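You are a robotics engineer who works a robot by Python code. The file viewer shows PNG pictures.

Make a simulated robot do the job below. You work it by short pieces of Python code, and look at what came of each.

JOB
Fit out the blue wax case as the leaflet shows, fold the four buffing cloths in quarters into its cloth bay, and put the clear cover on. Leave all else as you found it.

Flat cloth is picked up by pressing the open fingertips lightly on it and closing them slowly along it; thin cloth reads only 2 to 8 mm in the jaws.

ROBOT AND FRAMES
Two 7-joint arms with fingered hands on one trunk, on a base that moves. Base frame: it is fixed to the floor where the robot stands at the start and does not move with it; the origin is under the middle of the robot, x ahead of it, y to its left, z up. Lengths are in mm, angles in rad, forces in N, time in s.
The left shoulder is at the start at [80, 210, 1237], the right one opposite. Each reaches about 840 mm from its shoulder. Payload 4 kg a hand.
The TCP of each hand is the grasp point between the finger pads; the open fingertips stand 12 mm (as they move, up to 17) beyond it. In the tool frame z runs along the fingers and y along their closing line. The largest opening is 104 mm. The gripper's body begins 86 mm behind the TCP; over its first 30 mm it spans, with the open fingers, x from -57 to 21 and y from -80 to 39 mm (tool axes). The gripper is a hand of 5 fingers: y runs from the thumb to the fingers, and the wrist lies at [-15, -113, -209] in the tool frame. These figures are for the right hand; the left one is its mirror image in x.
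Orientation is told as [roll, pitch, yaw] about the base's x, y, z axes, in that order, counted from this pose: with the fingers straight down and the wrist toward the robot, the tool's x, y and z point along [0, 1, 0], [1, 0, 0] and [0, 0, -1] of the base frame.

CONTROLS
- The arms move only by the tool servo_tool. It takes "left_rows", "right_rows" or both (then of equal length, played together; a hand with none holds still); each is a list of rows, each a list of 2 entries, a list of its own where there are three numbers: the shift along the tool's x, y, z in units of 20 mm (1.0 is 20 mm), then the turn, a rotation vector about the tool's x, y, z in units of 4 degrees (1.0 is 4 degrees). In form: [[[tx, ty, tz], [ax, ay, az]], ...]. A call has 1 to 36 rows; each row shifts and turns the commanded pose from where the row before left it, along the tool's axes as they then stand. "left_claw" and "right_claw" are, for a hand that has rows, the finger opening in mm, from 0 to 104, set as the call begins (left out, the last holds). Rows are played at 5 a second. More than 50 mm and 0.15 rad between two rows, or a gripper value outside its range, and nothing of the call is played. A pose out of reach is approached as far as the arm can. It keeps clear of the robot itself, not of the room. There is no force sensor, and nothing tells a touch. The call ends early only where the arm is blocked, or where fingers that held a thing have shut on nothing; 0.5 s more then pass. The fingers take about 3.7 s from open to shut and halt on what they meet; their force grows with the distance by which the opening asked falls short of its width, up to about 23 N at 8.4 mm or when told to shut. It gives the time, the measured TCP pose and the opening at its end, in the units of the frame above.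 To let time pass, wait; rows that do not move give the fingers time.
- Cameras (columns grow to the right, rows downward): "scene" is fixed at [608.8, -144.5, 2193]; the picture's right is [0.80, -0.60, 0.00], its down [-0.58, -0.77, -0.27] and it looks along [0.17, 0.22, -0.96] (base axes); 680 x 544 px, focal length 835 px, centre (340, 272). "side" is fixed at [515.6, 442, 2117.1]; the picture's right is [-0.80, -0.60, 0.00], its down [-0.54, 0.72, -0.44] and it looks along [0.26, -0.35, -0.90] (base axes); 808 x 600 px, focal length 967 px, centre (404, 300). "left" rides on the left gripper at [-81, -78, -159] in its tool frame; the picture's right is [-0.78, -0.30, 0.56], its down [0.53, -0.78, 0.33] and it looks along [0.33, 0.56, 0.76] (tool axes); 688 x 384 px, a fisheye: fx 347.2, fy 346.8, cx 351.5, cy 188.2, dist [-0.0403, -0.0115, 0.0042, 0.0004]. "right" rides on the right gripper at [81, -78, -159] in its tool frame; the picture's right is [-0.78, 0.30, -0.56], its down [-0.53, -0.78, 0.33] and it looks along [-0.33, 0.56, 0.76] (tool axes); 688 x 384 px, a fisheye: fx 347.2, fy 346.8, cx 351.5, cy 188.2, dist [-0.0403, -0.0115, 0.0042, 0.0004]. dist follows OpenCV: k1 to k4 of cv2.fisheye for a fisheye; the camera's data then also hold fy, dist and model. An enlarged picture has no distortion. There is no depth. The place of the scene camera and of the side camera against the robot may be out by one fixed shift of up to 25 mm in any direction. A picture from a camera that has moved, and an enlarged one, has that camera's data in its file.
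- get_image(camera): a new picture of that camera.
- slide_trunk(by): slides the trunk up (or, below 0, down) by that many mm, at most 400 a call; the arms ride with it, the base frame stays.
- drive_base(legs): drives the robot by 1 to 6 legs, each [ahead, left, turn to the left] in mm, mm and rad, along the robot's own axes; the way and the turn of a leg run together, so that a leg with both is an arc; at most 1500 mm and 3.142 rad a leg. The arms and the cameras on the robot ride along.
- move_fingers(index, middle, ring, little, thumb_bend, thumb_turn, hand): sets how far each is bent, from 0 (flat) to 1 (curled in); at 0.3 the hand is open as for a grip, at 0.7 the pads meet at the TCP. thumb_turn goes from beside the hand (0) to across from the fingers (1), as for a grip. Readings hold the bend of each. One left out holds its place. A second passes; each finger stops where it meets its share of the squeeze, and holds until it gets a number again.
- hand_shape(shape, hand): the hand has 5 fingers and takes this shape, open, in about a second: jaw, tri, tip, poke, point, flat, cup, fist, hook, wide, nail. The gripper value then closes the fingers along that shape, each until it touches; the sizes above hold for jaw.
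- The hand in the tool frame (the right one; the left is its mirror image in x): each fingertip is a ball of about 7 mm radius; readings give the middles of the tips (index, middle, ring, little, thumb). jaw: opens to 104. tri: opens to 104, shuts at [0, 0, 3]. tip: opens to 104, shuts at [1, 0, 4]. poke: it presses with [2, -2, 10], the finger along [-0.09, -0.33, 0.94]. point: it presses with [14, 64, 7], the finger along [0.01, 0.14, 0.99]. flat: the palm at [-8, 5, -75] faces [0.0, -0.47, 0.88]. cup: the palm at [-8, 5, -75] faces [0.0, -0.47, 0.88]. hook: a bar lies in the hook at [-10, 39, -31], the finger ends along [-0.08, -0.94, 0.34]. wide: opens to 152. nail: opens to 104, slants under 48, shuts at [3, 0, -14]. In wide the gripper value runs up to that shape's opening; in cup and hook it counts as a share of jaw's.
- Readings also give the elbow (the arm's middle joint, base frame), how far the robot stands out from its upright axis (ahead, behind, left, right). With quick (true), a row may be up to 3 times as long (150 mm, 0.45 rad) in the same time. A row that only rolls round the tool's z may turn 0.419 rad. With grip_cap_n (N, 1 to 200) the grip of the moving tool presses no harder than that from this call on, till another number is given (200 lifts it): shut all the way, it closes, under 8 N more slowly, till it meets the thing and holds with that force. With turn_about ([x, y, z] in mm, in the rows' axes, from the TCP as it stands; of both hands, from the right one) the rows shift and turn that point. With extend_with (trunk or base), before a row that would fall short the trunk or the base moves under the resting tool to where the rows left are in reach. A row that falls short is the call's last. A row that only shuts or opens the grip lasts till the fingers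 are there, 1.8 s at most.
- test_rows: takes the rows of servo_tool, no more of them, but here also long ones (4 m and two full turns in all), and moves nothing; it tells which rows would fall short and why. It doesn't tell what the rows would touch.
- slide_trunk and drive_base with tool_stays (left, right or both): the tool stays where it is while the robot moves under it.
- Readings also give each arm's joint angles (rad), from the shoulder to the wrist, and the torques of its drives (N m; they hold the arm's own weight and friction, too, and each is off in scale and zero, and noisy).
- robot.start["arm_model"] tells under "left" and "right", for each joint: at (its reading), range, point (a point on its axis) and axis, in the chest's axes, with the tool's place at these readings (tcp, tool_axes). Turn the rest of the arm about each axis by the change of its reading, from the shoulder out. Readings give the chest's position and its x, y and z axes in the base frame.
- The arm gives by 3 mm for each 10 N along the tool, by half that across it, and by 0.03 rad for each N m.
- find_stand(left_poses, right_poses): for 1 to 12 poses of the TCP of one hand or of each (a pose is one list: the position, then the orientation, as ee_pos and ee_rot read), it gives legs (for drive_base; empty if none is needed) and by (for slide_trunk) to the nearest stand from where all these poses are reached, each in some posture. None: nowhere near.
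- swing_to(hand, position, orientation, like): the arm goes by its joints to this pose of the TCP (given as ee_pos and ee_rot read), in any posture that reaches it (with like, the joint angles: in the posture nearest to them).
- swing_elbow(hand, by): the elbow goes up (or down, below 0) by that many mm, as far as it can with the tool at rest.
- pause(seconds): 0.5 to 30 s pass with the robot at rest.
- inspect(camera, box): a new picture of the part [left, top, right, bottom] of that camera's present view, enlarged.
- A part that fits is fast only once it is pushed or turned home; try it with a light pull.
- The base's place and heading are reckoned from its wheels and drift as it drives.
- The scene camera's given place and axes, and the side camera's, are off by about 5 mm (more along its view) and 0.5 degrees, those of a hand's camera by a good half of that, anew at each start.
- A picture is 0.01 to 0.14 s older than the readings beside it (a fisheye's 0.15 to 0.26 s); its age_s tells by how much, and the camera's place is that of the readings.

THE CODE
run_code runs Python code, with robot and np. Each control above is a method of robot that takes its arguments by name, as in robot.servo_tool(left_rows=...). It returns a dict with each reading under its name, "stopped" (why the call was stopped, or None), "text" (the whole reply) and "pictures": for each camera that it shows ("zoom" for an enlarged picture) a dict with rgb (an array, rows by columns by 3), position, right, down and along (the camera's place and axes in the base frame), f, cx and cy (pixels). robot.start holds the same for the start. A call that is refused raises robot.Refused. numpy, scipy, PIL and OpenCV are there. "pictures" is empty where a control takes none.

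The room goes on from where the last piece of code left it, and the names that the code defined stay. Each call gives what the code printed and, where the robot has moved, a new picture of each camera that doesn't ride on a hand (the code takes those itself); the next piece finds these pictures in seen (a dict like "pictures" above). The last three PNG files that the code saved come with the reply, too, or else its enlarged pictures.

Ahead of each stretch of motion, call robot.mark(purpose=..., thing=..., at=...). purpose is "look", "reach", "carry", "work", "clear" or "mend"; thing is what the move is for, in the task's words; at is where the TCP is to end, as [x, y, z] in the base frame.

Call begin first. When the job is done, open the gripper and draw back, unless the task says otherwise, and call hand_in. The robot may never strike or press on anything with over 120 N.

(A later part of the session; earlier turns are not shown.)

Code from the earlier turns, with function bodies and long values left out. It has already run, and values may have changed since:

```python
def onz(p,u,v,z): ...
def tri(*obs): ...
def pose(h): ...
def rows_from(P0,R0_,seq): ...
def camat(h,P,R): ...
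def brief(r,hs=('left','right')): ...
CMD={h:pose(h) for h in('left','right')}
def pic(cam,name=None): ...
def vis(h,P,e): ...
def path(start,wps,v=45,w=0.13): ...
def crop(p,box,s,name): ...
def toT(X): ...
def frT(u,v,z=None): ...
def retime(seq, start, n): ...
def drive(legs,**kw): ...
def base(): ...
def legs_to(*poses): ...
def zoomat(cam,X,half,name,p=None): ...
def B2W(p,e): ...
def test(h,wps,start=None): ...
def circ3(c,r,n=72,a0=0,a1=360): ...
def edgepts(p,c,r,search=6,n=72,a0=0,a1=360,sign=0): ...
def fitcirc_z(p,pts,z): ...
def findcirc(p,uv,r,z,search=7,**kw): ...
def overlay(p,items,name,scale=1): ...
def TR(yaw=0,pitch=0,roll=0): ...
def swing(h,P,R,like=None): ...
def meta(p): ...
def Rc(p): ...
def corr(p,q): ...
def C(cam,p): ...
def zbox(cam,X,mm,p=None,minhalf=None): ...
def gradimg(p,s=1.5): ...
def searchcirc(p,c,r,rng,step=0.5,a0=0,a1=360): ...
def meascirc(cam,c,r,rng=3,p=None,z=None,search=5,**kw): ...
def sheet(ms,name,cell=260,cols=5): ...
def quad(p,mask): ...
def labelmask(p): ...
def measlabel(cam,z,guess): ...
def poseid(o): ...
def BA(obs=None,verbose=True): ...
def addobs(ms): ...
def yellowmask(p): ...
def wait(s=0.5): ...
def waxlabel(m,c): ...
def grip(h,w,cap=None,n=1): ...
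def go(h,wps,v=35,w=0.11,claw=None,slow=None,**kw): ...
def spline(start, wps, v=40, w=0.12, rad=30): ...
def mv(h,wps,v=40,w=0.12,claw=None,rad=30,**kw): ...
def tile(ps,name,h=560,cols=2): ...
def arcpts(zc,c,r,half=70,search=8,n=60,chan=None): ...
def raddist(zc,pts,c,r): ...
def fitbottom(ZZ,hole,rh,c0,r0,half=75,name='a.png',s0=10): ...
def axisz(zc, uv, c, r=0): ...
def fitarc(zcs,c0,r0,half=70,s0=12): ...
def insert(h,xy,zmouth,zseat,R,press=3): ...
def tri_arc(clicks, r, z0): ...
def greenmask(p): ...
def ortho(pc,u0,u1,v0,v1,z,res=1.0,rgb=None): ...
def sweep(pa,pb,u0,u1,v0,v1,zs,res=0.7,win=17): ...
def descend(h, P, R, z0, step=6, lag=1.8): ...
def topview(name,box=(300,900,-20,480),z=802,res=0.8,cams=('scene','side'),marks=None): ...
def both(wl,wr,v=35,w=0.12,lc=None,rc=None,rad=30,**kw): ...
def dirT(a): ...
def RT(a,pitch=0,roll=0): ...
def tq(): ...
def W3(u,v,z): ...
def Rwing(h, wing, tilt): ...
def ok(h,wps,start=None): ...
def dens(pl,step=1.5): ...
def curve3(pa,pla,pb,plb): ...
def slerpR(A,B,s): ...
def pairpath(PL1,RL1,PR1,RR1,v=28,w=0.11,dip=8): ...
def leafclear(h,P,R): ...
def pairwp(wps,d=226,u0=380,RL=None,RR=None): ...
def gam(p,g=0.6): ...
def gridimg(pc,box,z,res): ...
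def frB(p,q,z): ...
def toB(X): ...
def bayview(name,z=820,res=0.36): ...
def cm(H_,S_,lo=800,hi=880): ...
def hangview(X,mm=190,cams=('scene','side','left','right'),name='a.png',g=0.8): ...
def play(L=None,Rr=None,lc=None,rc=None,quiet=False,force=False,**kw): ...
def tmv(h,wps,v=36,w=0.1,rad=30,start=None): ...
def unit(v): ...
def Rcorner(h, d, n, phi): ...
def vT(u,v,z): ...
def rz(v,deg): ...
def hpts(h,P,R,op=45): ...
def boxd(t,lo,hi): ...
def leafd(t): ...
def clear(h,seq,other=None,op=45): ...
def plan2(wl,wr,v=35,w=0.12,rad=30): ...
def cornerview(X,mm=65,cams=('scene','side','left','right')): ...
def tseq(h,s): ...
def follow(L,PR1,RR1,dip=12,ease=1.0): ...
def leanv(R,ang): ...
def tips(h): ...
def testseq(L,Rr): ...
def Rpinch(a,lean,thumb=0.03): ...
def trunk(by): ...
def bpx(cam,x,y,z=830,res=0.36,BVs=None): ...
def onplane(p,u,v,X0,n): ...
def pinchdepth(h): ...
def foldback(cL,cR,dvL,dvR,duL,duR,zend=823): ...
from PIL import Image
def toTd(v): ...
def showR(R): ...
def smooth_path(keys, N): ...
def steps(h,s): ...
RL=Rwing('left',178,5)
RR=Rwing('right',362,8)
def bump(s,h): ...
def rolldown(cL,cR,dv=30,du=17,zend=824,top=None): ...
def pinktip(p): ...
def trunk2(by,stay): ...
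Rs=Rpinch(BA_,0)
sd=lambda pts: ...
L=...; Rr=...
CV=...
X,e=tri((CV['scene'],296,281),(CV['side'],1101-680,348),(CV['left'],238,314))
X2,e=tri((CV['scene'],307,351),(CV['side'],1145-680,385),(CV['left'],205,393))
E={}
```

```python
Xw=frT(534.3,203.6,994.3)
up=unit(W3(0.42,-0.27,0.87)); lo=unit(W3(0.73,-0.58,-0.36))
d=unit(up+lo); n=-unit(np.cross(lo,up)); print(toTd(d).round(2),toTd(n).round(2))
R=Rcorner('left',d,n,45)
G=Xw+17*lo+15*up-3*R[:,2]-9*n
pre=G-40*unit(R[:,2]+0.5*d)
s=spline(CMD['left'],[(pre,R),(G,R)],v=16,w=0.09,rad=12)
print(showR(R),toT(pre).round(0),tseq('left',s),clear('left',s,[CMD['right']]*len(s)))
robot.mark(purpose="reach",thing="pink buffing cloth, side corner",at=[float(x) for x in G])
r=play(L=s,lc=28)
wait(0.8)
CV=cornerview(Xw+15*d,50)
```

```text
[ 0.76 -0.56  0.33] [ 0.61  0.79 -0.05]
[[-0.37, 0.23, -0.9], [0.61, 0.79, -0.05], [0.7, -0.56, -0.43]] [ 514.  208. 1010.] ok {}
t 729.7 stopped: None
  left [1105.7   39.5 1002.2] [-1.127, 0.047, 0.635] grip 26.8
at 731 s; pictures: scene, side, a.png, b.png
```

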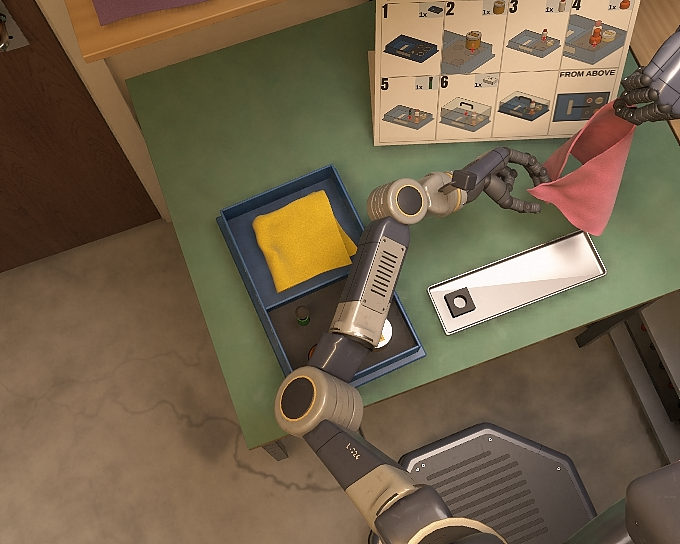

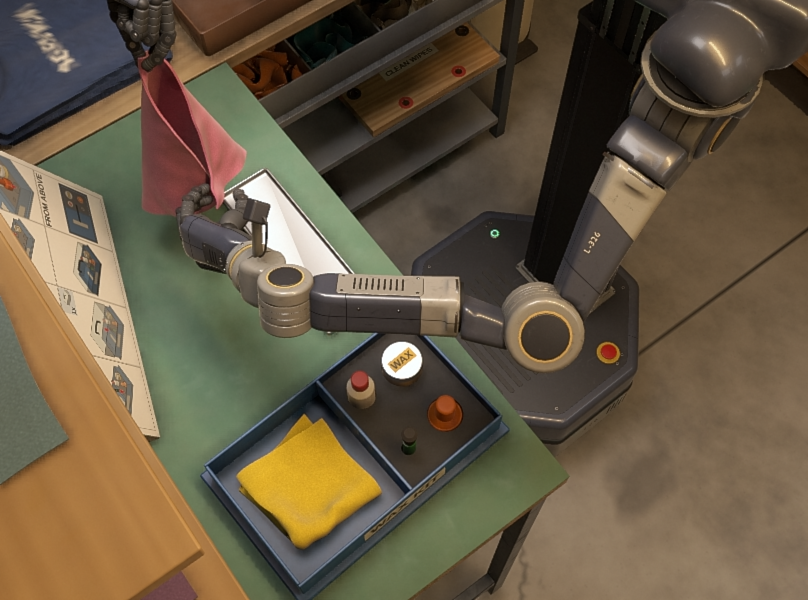

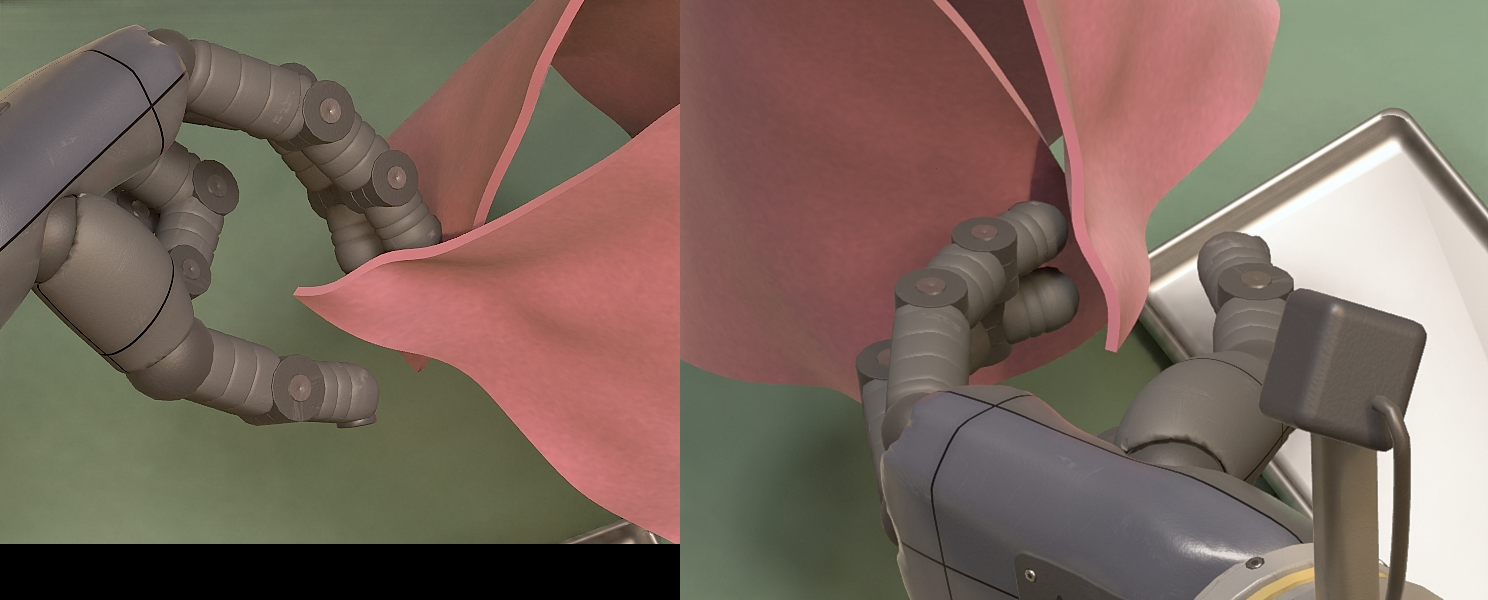

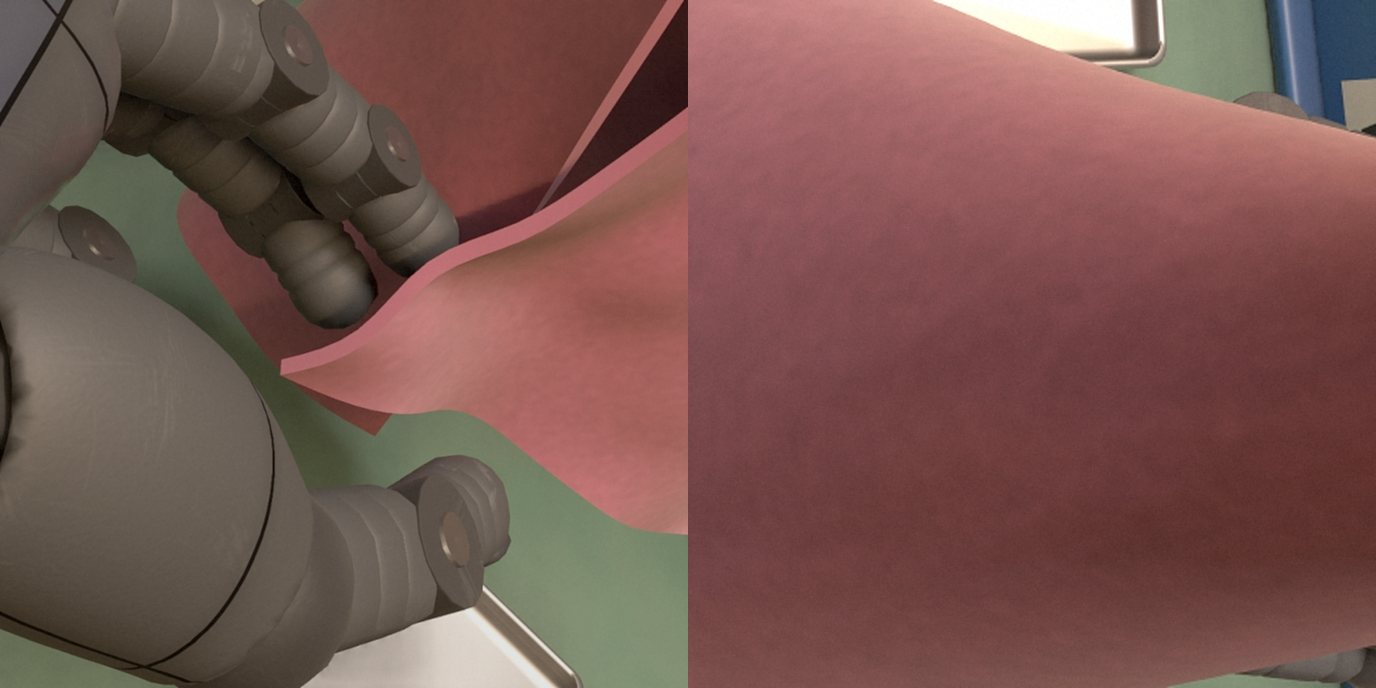

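```python
X,e=tri((CV['scene'],294,291),(CV['side'],1110-680,351),(CV['left'],281,367)); print(toT(X),e)
P,Rm=pose('left')
print('corner in tool',(Rm.T@(X-P)).round(1))
for a_,b_ in (((375,259),(1088-680,262)),((420,251),(1076-680,215)),((480,226),(1070-680,150))):
    Y,e=tri((CV['scene'],*a_),(CV['side'],*b_)); print((Rm.T@(Y-P)).round(1),e)
```

```text
[534.75 197.33 993.86] [0.35 1.06 1.21]
corner in tool [ 14.    5.3 -10.4]
[-8.   9.2 -4.4] [1.63 1.63]
[-16.3  12.1   2.3] [1.88 1.88]
[-33.   13.3   5. ] [4.3 4.3]
at 731 s; pictures: none, as the robot has not moved
```

```python
G2=G+6*R[:,2]+4*n+1.5*R[:,0]
r=mv('left',[(G2,R)],v=6)
r=grip('left',0,10,n=1)
CV=cornerview(G2,45)
PL0,RL0=CMD['left']; PR0,RR0=CMD['right']
print(np.linalg.norm(PL0-PR0))
```

```text
t 732.7 stopped: None
  left [1111.8   37.2  997.9] [-1.128, 0.047, 0.634] grip 26.8
t 734.8 None grip 0.0 [[-8.2, 3.2, 4.3], [8.4, 2.4, 3.9], [24.9, -6.8, -60.9], [36.5, -8.3, -65.2], [1.7, -8.6, 4.0]]
228.61247839760986
at 735 s; pictures: scene, side, a.png, b.png
```

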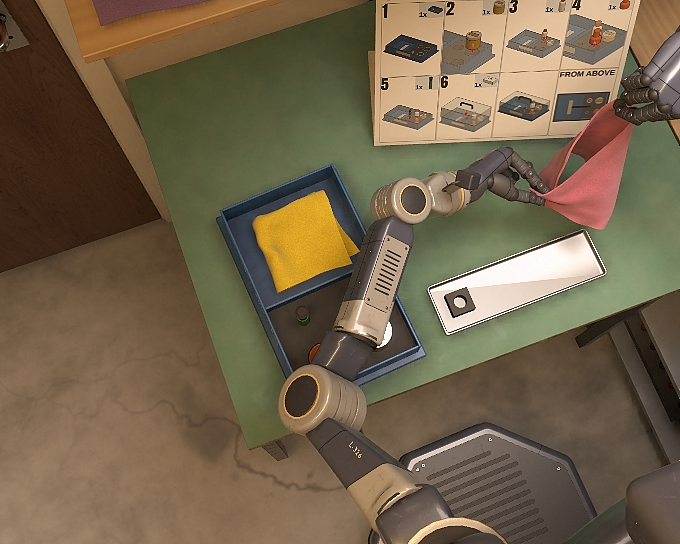

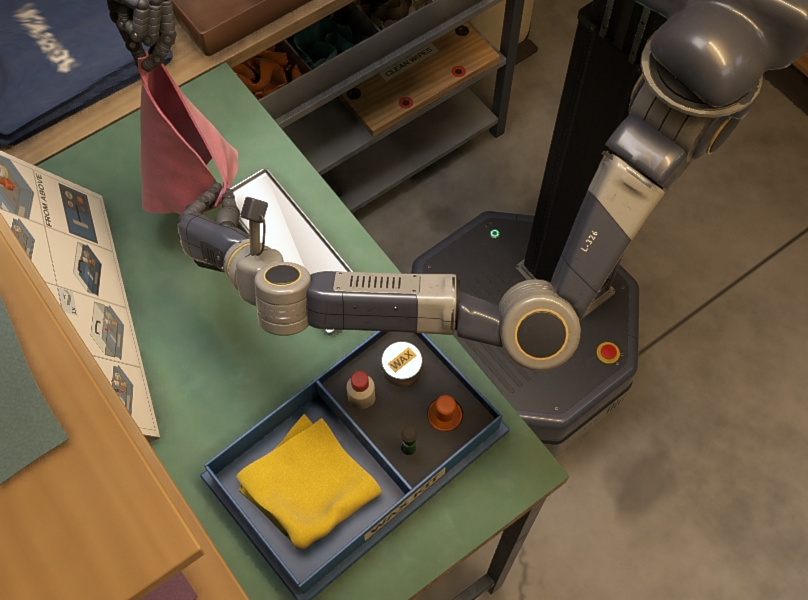

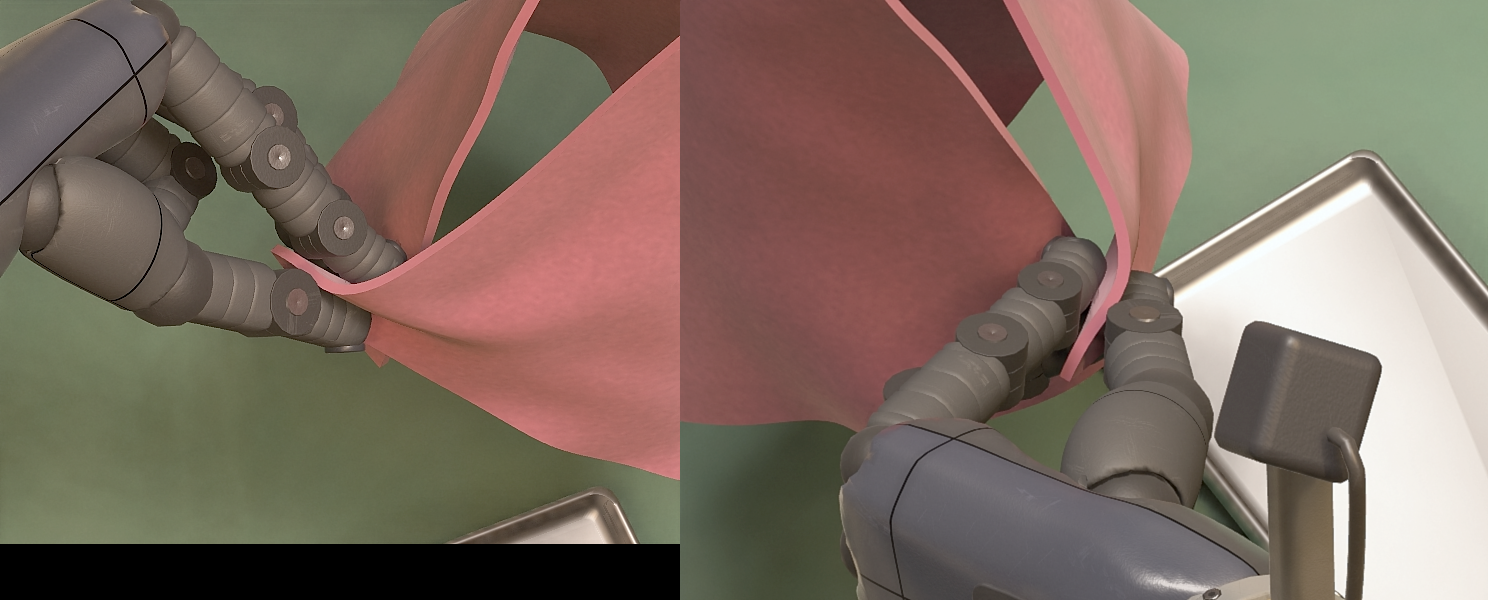

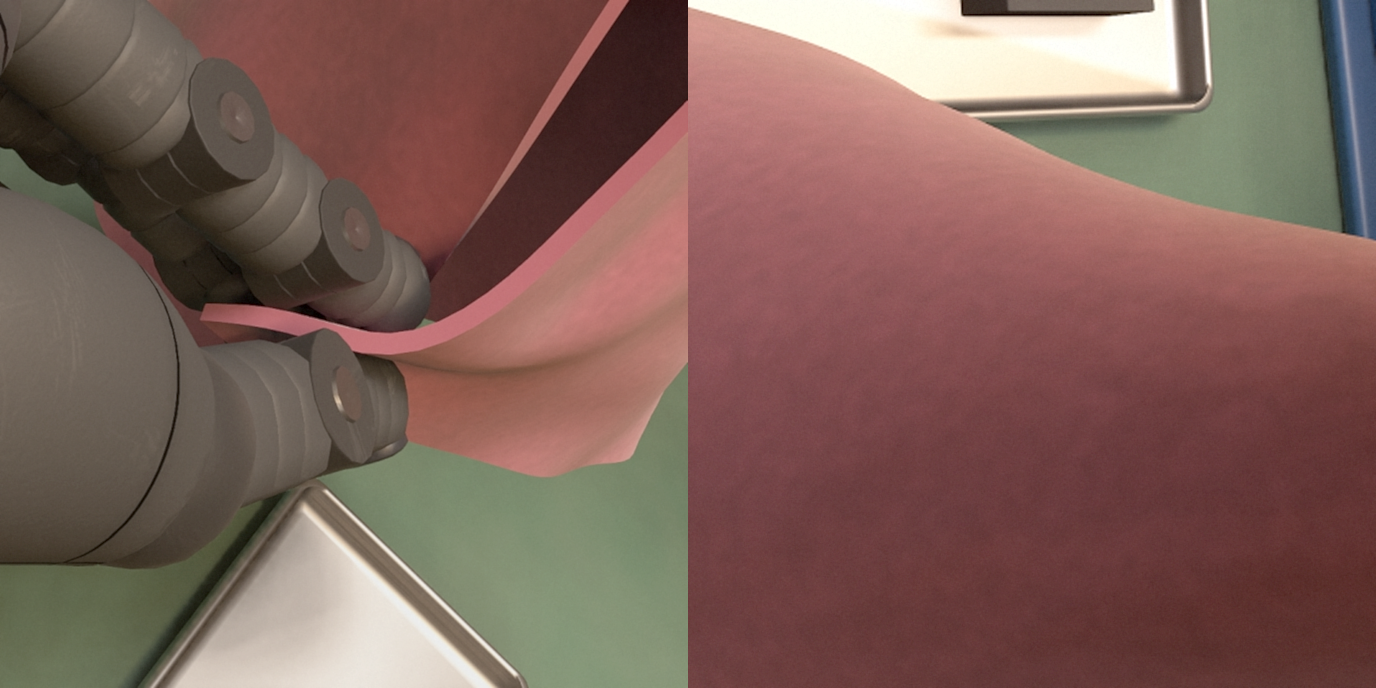

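```python
def bump(s,h):
    N=len(s); return [(p+np.array([0,0,h*max(0.,np.sin(np.pi*(i+1)/N))**1.3]),R_) for i,(p,R_) in enumerate(s)]
uL=366;uR=uL+242
L,Rr=pairpath(frT(uL,156,1098),RL,frT(uR,156,1102),RR)
L,Rr=bump(L,38),bump(Rr,38)
print(len(L),[int(np.linalg.norm(a[0]-b[0])) for a,b in zip(L,Rr)],clear('left',L,Rr),steps('left',L),steps('right',Rr))
print([toT(a[0]).round(0).tolist() for a in L[::4]]);print([toT(a[0]).round(0).tolist() for a in Rr[::4]])
if testseq(L,Rr):
    robot.mark(purpose="work",thing="pink buffing cloth, spread by two corners",at=[float(x) for x in L[-1][0]])
    r=play(L,Rr)
    wait(2.0)
    HV,ims=hangview(frT(485,160,960),190)
    Image.fromarray(np.hstack([np.pad(ims[0],((0,56),(0,0),(0,0))),ims[1]])).save('a.png');Image.fromarray(np.hstack([ims[2],ims[3]])).save('b.png')
```

```text
24 [228, 227, 227, 226, 226, 226, 226, 226, 226, 226, 226, 227, 227, 228, 229, 230, 232, 233, 234, 236, 237, 239, 241, 242] {'hand': 70} (np.float64(12.0), np.float64(0.051)) (np.float64(13.6), np.float64(0.106))
[[547.0, 184.0, 1004.0], [515.0, 179.0, 1038.0], [483.0, 174.0, 1070.0], [451.0, 169.0, 1090.0], [418.0, 164.0, 1098.0], [386.0, 159.0, 1098.0]]
[[624.0, 194.0, 1219.0], [635.0, 188.0, 1230.0], [641.0, 182.0, 1232.0], [641.0, 175.0, 1216.0], [635.0, 168.0, 1181.0], [621.0, 161.0, 1134.0]]
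t 740.8 stopped: None
  left [ 925.5   63.2 1097.5] [-0.089, 0.002, 1.246] grip 0.0
  right [1156.9   -5.6 1101.8] [0.141, 0.005, 1.314] grip 0.0
at 743 s; pictures: scene, side, a.png, b.png
```

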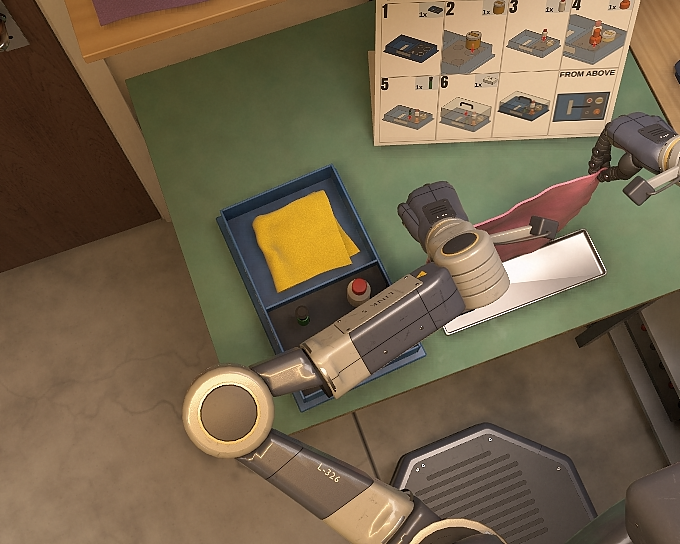

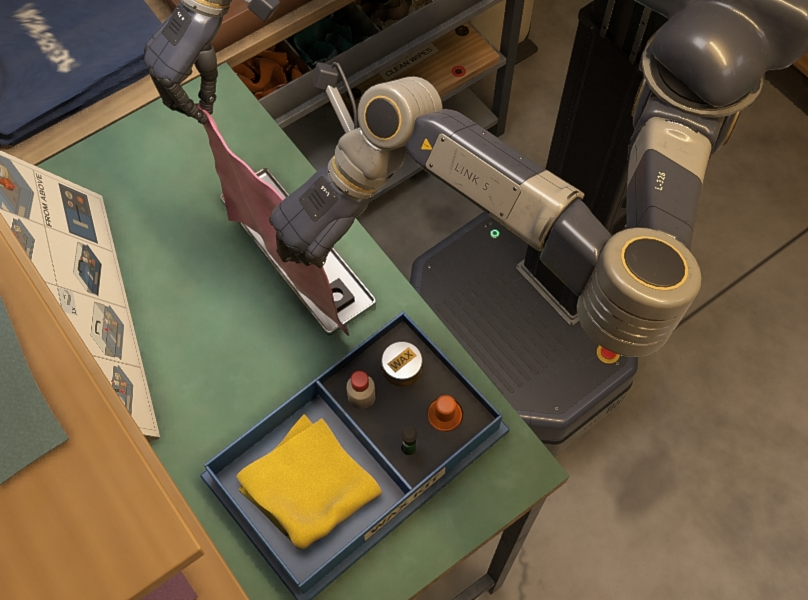

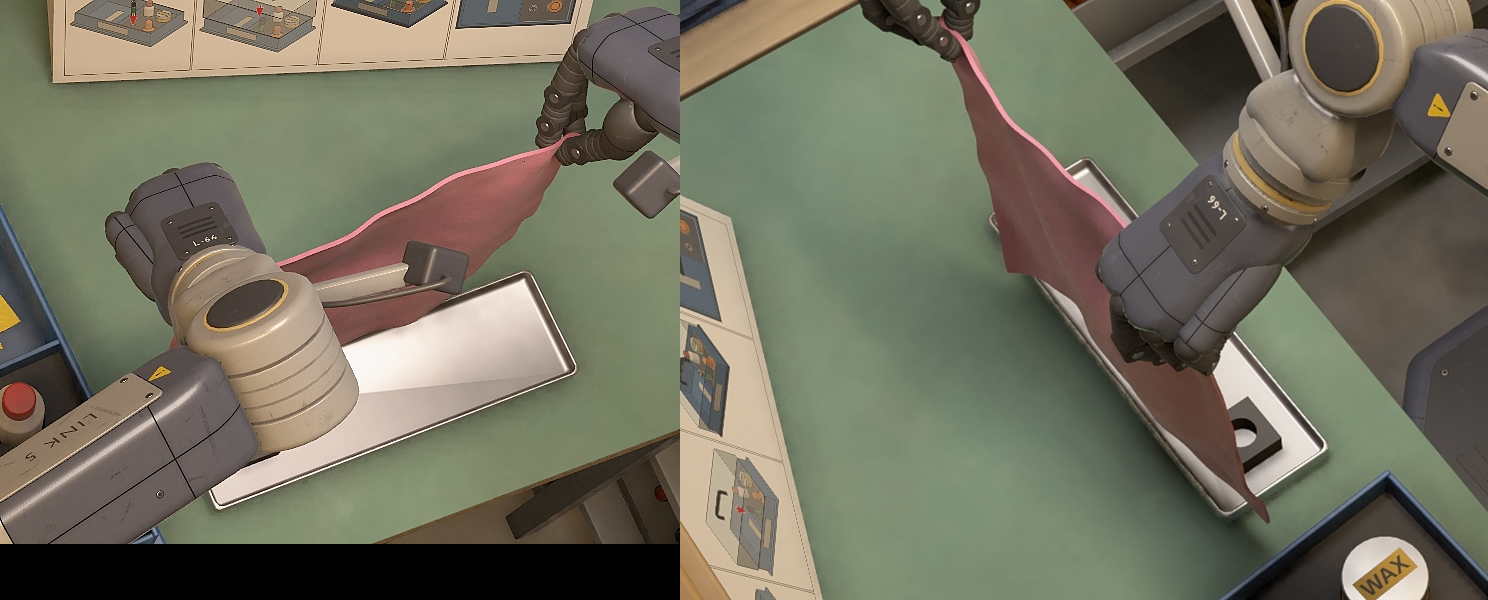

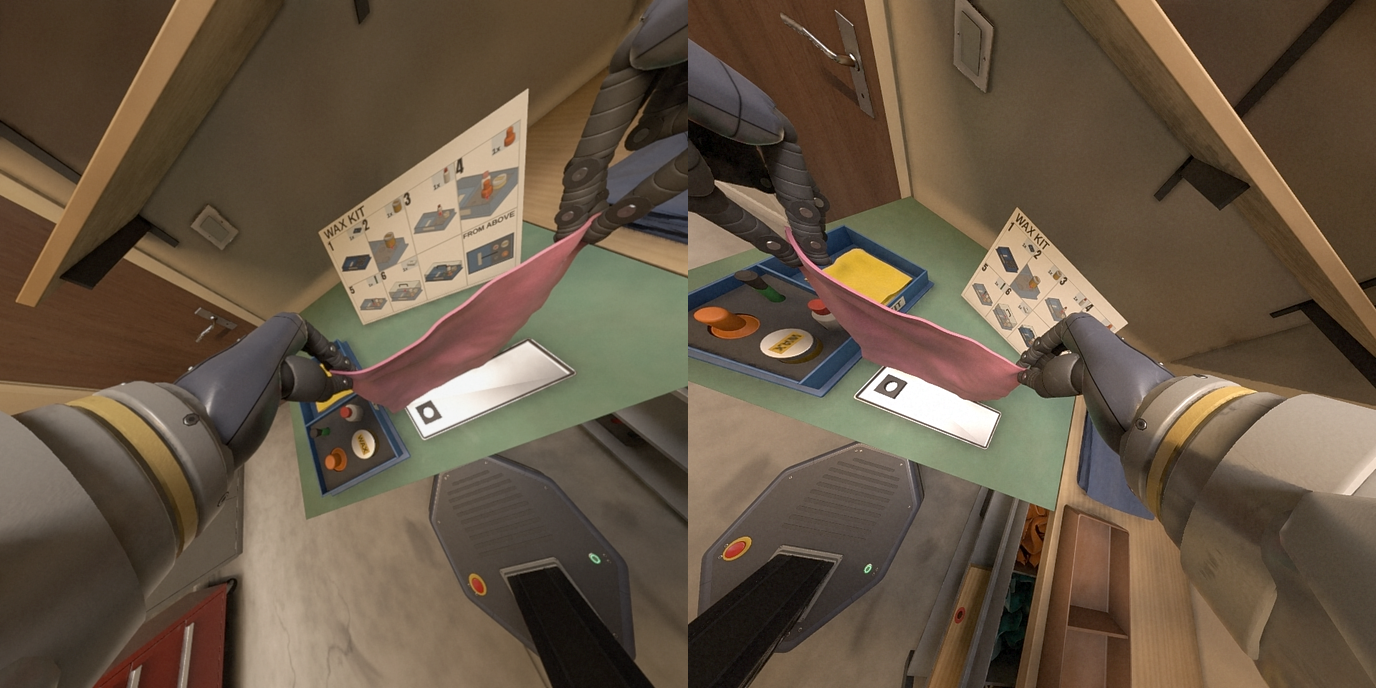

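```python
X,e=tri((HV['side'],1268-680,522),(HV['left'],393,412),(HV['right'],863-688,358)); print('hem L',toT(X),e)
for z in (835,845): print(z,toT(onz(HV['side'],1007-680,272,z)).round(0))
pl=zbox('left',CMD['left'][0],40); pr=zbox('right',CMD['right'][0],40)
pl2=zbox('right',CMD['left'][0],40); pr2=zbox('left',CMD['right'][0],40)
ps=zbox('scene',CMD['right'][0],40)
Image.fromarray(np.hstack([pl['rgb'],pl2['rgb']])).save('a.png');Image.fromarray(np.hstack([pr['rgb'],pr2['rgb']])).save('b.png')
```

```text
hem L [341.89 128.38 837.79] [0.54 2.56 2.25]
835 [607. 166. 835.]
845 [601. 168. 845.]
at 743 s; pictures: a.png, b.png
```

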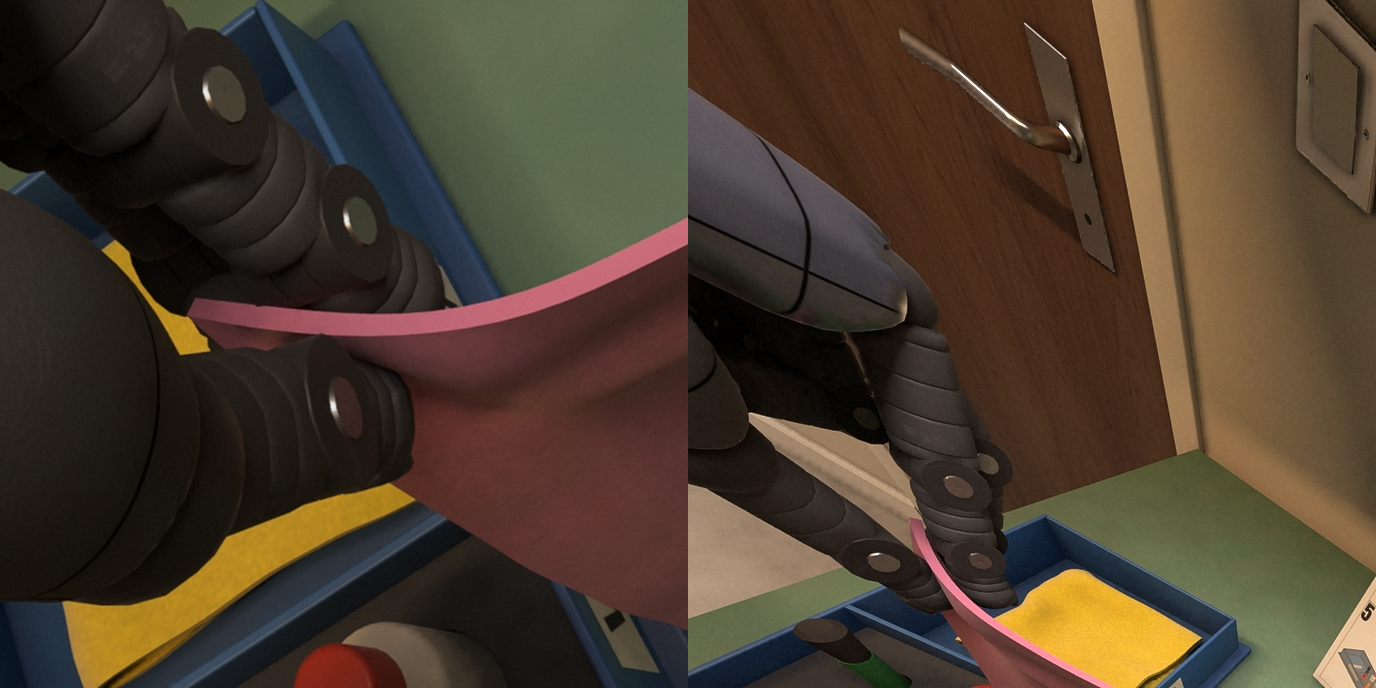

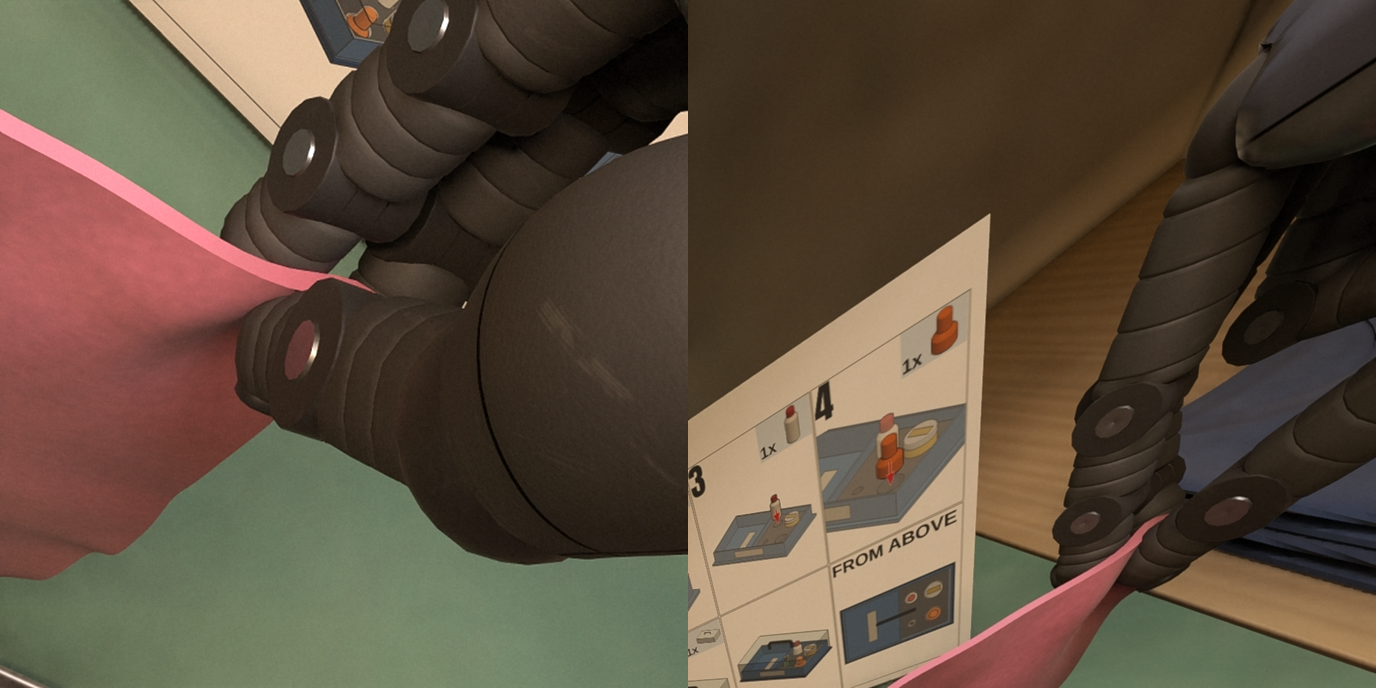

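```python
wl=[(frT(uL,v_,z_),RL) for v_,z_ in [(186,1080),(198,1063),(220,1051),(250,1024),(306,936)]]
wr=[(frT(uR,v_,z_),RR) for v_,z_ in [(170,1086),(184,1070),(220,1059),(252,1031),(308,942)]]
L,Rr=plan2(wl,wr,v=13,w=0.1,rad=12)
if testseq(L,Rr):
    robot.mark(purpose="work",thing="pink buffing cloth, lay on the table",at=[float(x) for x in L[-1][0]])
    r=play(L,Rr)
    wait(0.5)
    topview('a.png',box=(300,680,130,400),z=805,res=0.55)
    topview('b.png',box=(300,680,130,400),z=805,res=0.55,cams=('left','right'))
```

```text
19 rows True L {'case': 86, 'parts': 106, 'hand': 70} R {'leaf': 65}
t 747.1 stopped: None
  left [967.7 206.4 935.4] [-0.089, 0.003, 1.246] grip 0.0
  right [1200.6  139.5  941.2] [0.141, 0.005, 1.316] grip 0.0
at 748 s; pictures: scene, side, a.png, b.png
```

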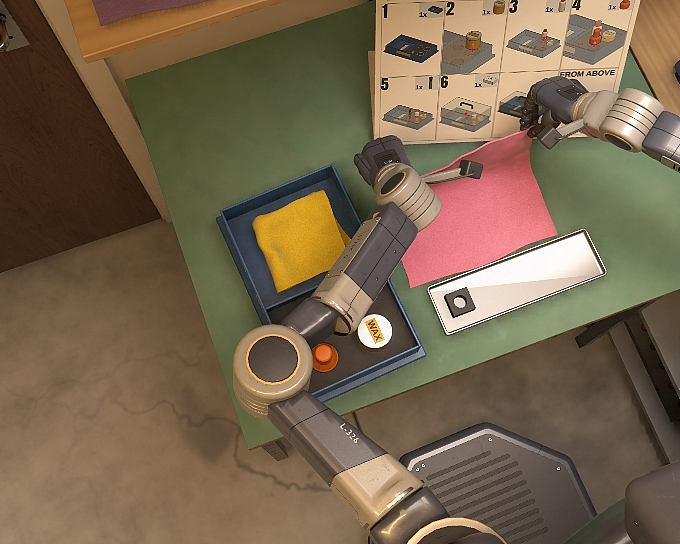

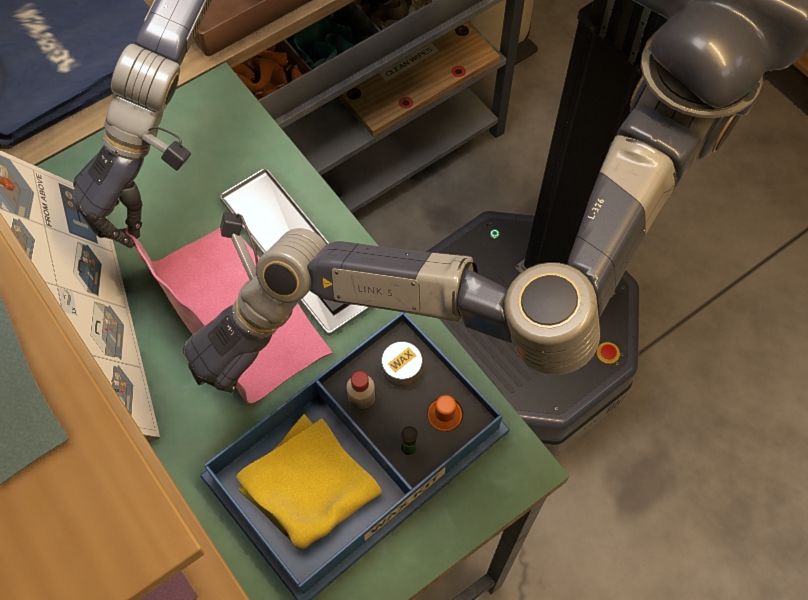

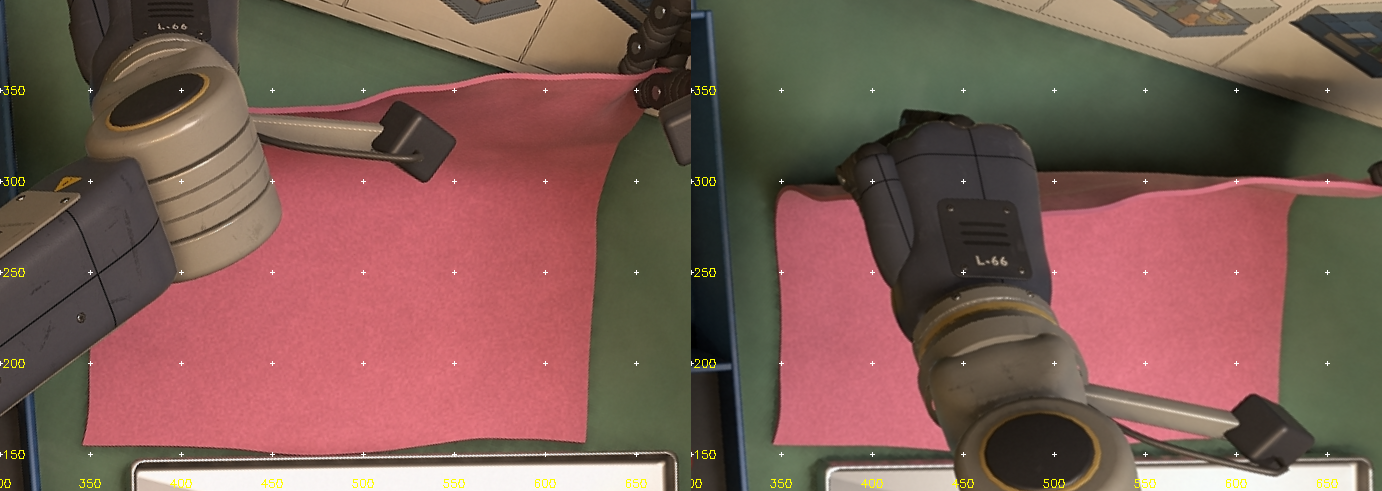

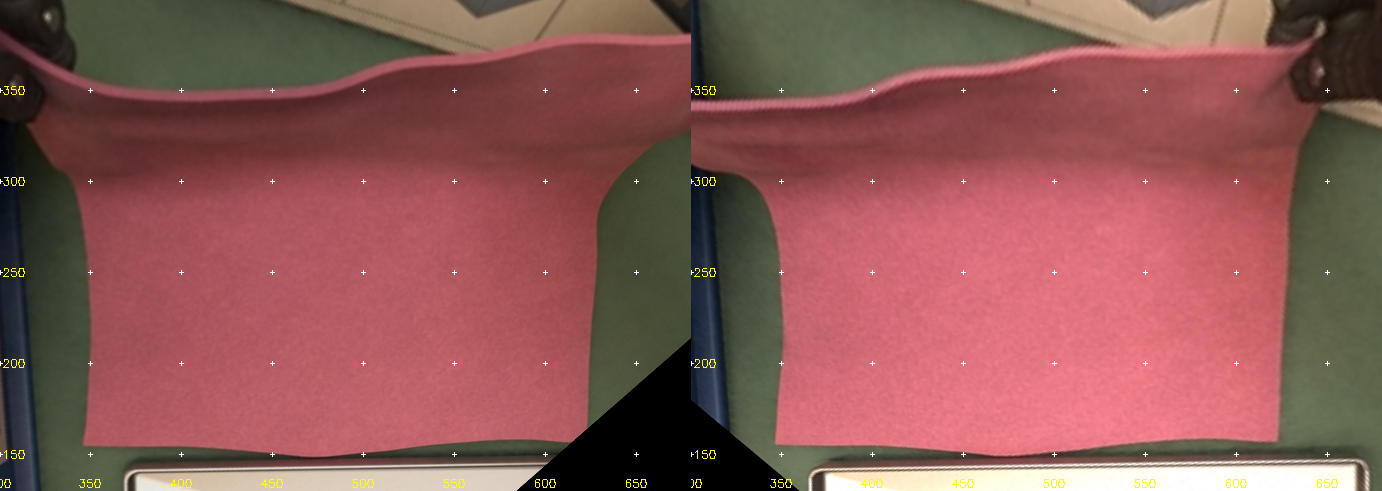

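```python
def rolldown2(cL,cR,zL,zR,dvL=30,dvR=26,duL=15,duR=15,zend=824,lean=0.25,v0=141):
    RL2,RR2=leanv(RL,lean),leanv(RR,lean); out=[]
    for h,c,sg,R0_,R2_,zt,dv,du in (('left',cL,1,CMD['left'][1],RL2,zL,dvL,duL),('right',cR,-1,CMD['right'][1],RR2,zR,dvR,duR)):
        t00=toT(CMD[h][0]); t0=np.array([t00[0],c[1]+v0,zt]); ue=c[0]+sg*du; ve=c[1]+dv
        w=[(frT(*t0),R0_)] if np.linalg.norm(t0-t00)>3 else []
        for f,dz in ((0.27,-2),(0.55,-3),(0.8,-1),(1.0,0)):
            w.append((frT(t0[0]+(ue-t0[0])*f, t0[1]+(ve-t0[1])*f, t0[2]+(zend-t0[2])*f+dz),slerpR(R0_,R2_,min(1,f*1.15))))
        out.append(w)
    return plan2(out[0],out[1],v=15,w=0.1,rad=10)
L,Rr=rolldown2((346,155),(622,157),927,933,dvL=33,dvR=28,duL=17,duR=15,lean=0.2)
print([toT(a[0]).round(0).tolist() for a in L])
```

```text
13 rows True L {'table': 4, 'tray': 6, 'case': 16, 'parts': 2, 'hand': 70} R {'table': 4, 'tray': 0, 'leaf': 67}
[[366.0, 300.0, 930.0], [366.0, 290.0, 921.0], [366.0, 281.0, 912.0], [365.0, 271.0, 902.0], [365.0, 262.0, 893.0], [365.0, 253.0, 883.0], [365.0, 243.0, 873.0], [364.0, 232.0, 864.0], [364.0, 222.0, 855.0], [364.0, 212.0, 846.0], [363.0, 202.0, 836.0], [363.0, 192.0, 828.0], [363.0, 188.0, 824.0]]
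at 748 s; pictures: scene, side
```

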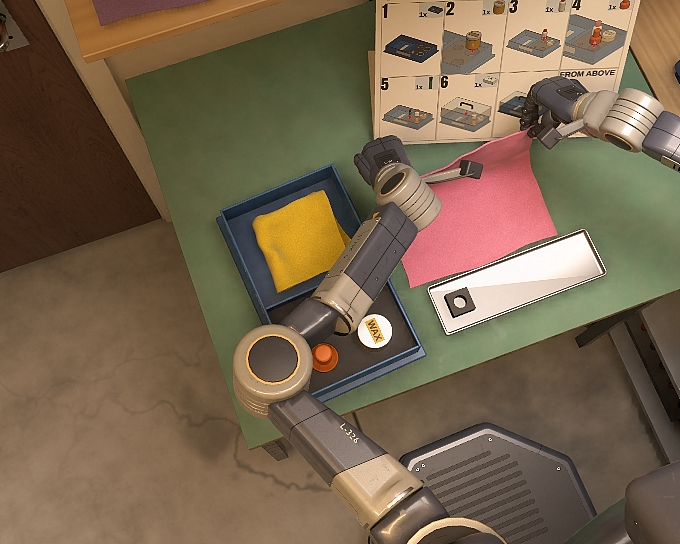

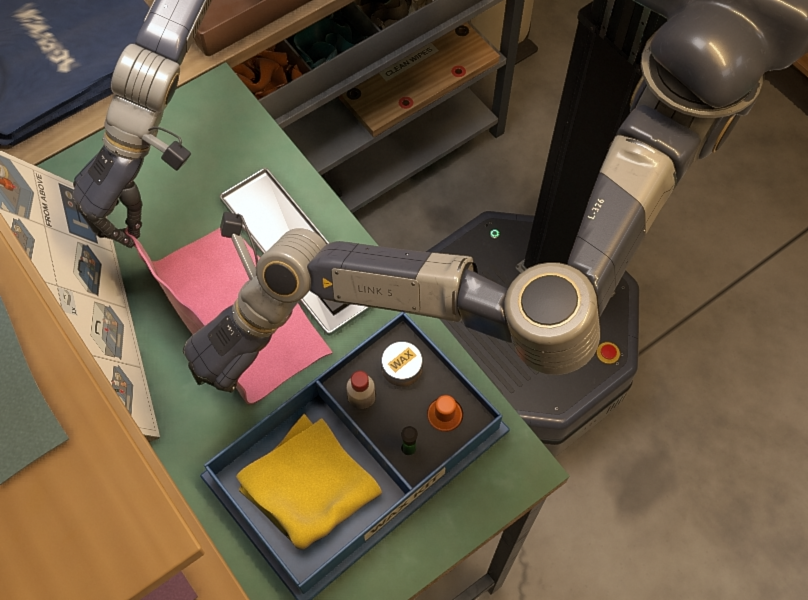

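```python
robot.mark(purpose="work",thing="pink buffing cloth, first fold",at=[float(x) for x in L[-1][0]])
r=play(L,Rr)
topview('c.png',box=(300,680,120,350),z=809,res=0.55,cams=('scene','side'))
topview('a.png',box=(300,680,120,350),z=809,res=0.55,cams=('left','right'))
```

```text
t 750.7 stopped: None
  left [931.   94.4 822.9] [-0.08, -0.202, 1.245] grip 0.0
  right [1163.4   22.   823.4] [0.134, -0.197, 1.319] grip 0.0
at 751 s; pictures: scene, side, c.png, a.png
```

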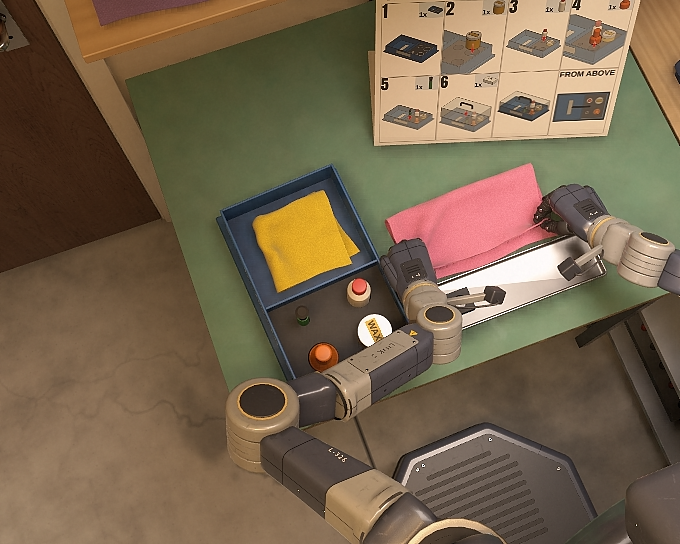

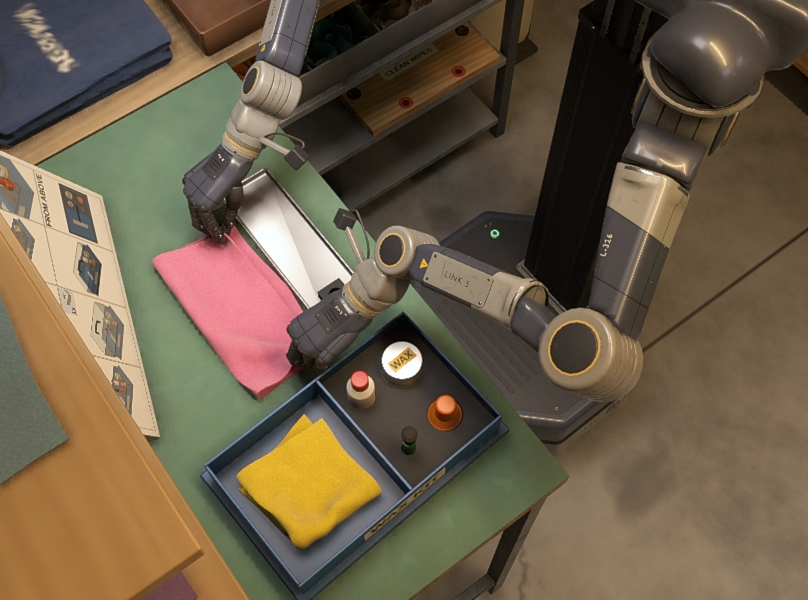

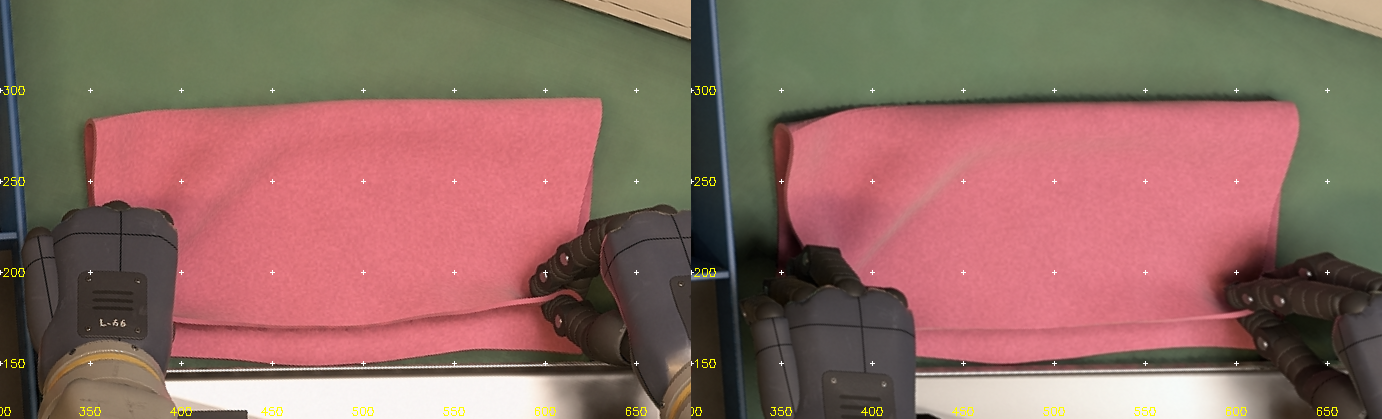

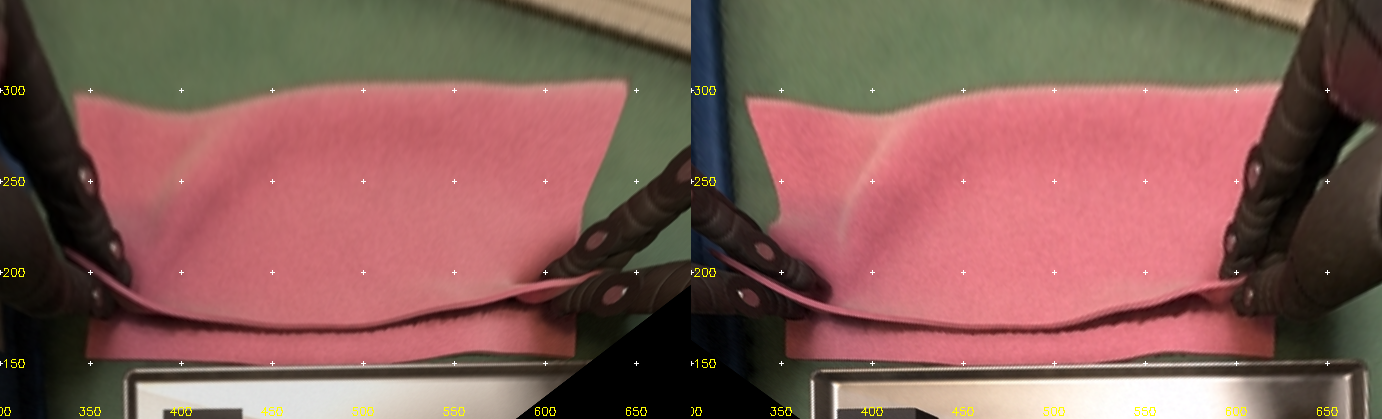

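```python
PL0,RLf=CMD['left']; PR0,RRf=CMD['right']
L,Rr=plan2([(frT(362,187,824),RLf)],[(frT(609,179,825),RRf)],v=8,rad=4)
r=play(L,Rr)
robot.mark(purpose="clear",thing="pink buffing cloth",at=[float(x) for x in L[-1][0]])
r=play([CMD['left']]*3,[CMD['right']]*3,lc=32,rc=24)
wait(0.5)
topview('c.png',box=(300,680,120,350),z=809,res=0.55,cams=('scene','side'))
pl=zbox('left',frT(358,180,825),45); pr=zbox('right',frT(612,175,825),45)
Image.fromarray(np.hstack([pl['rgb'],pr['rgb']])).save('a.png')
```

```text
2 rows True L {'table': 4, 'tray': 6, 'case': 16, 'parts': 1, 'hand': 74} R {'table': 4, 'tray': -6}
t 752.3 stopped: None
  left [930.2  93.8 823.3] [-0.08, -0.201, 1.245] grip 0.0
  right [1164.8   15.2  824.9] [0.134, -0.197, 1.319] grip 0.0
t 753.7 stopped: None
  left [930.1  93.9 823.3] [-0.08, -0.201, 1.245] grip 32.8
  right [1164.7   15.3  824.9] [0.134, -0.197, 1.319] grip 25.0
at 754 s; pictures: scene, side, c.png, a.png
```

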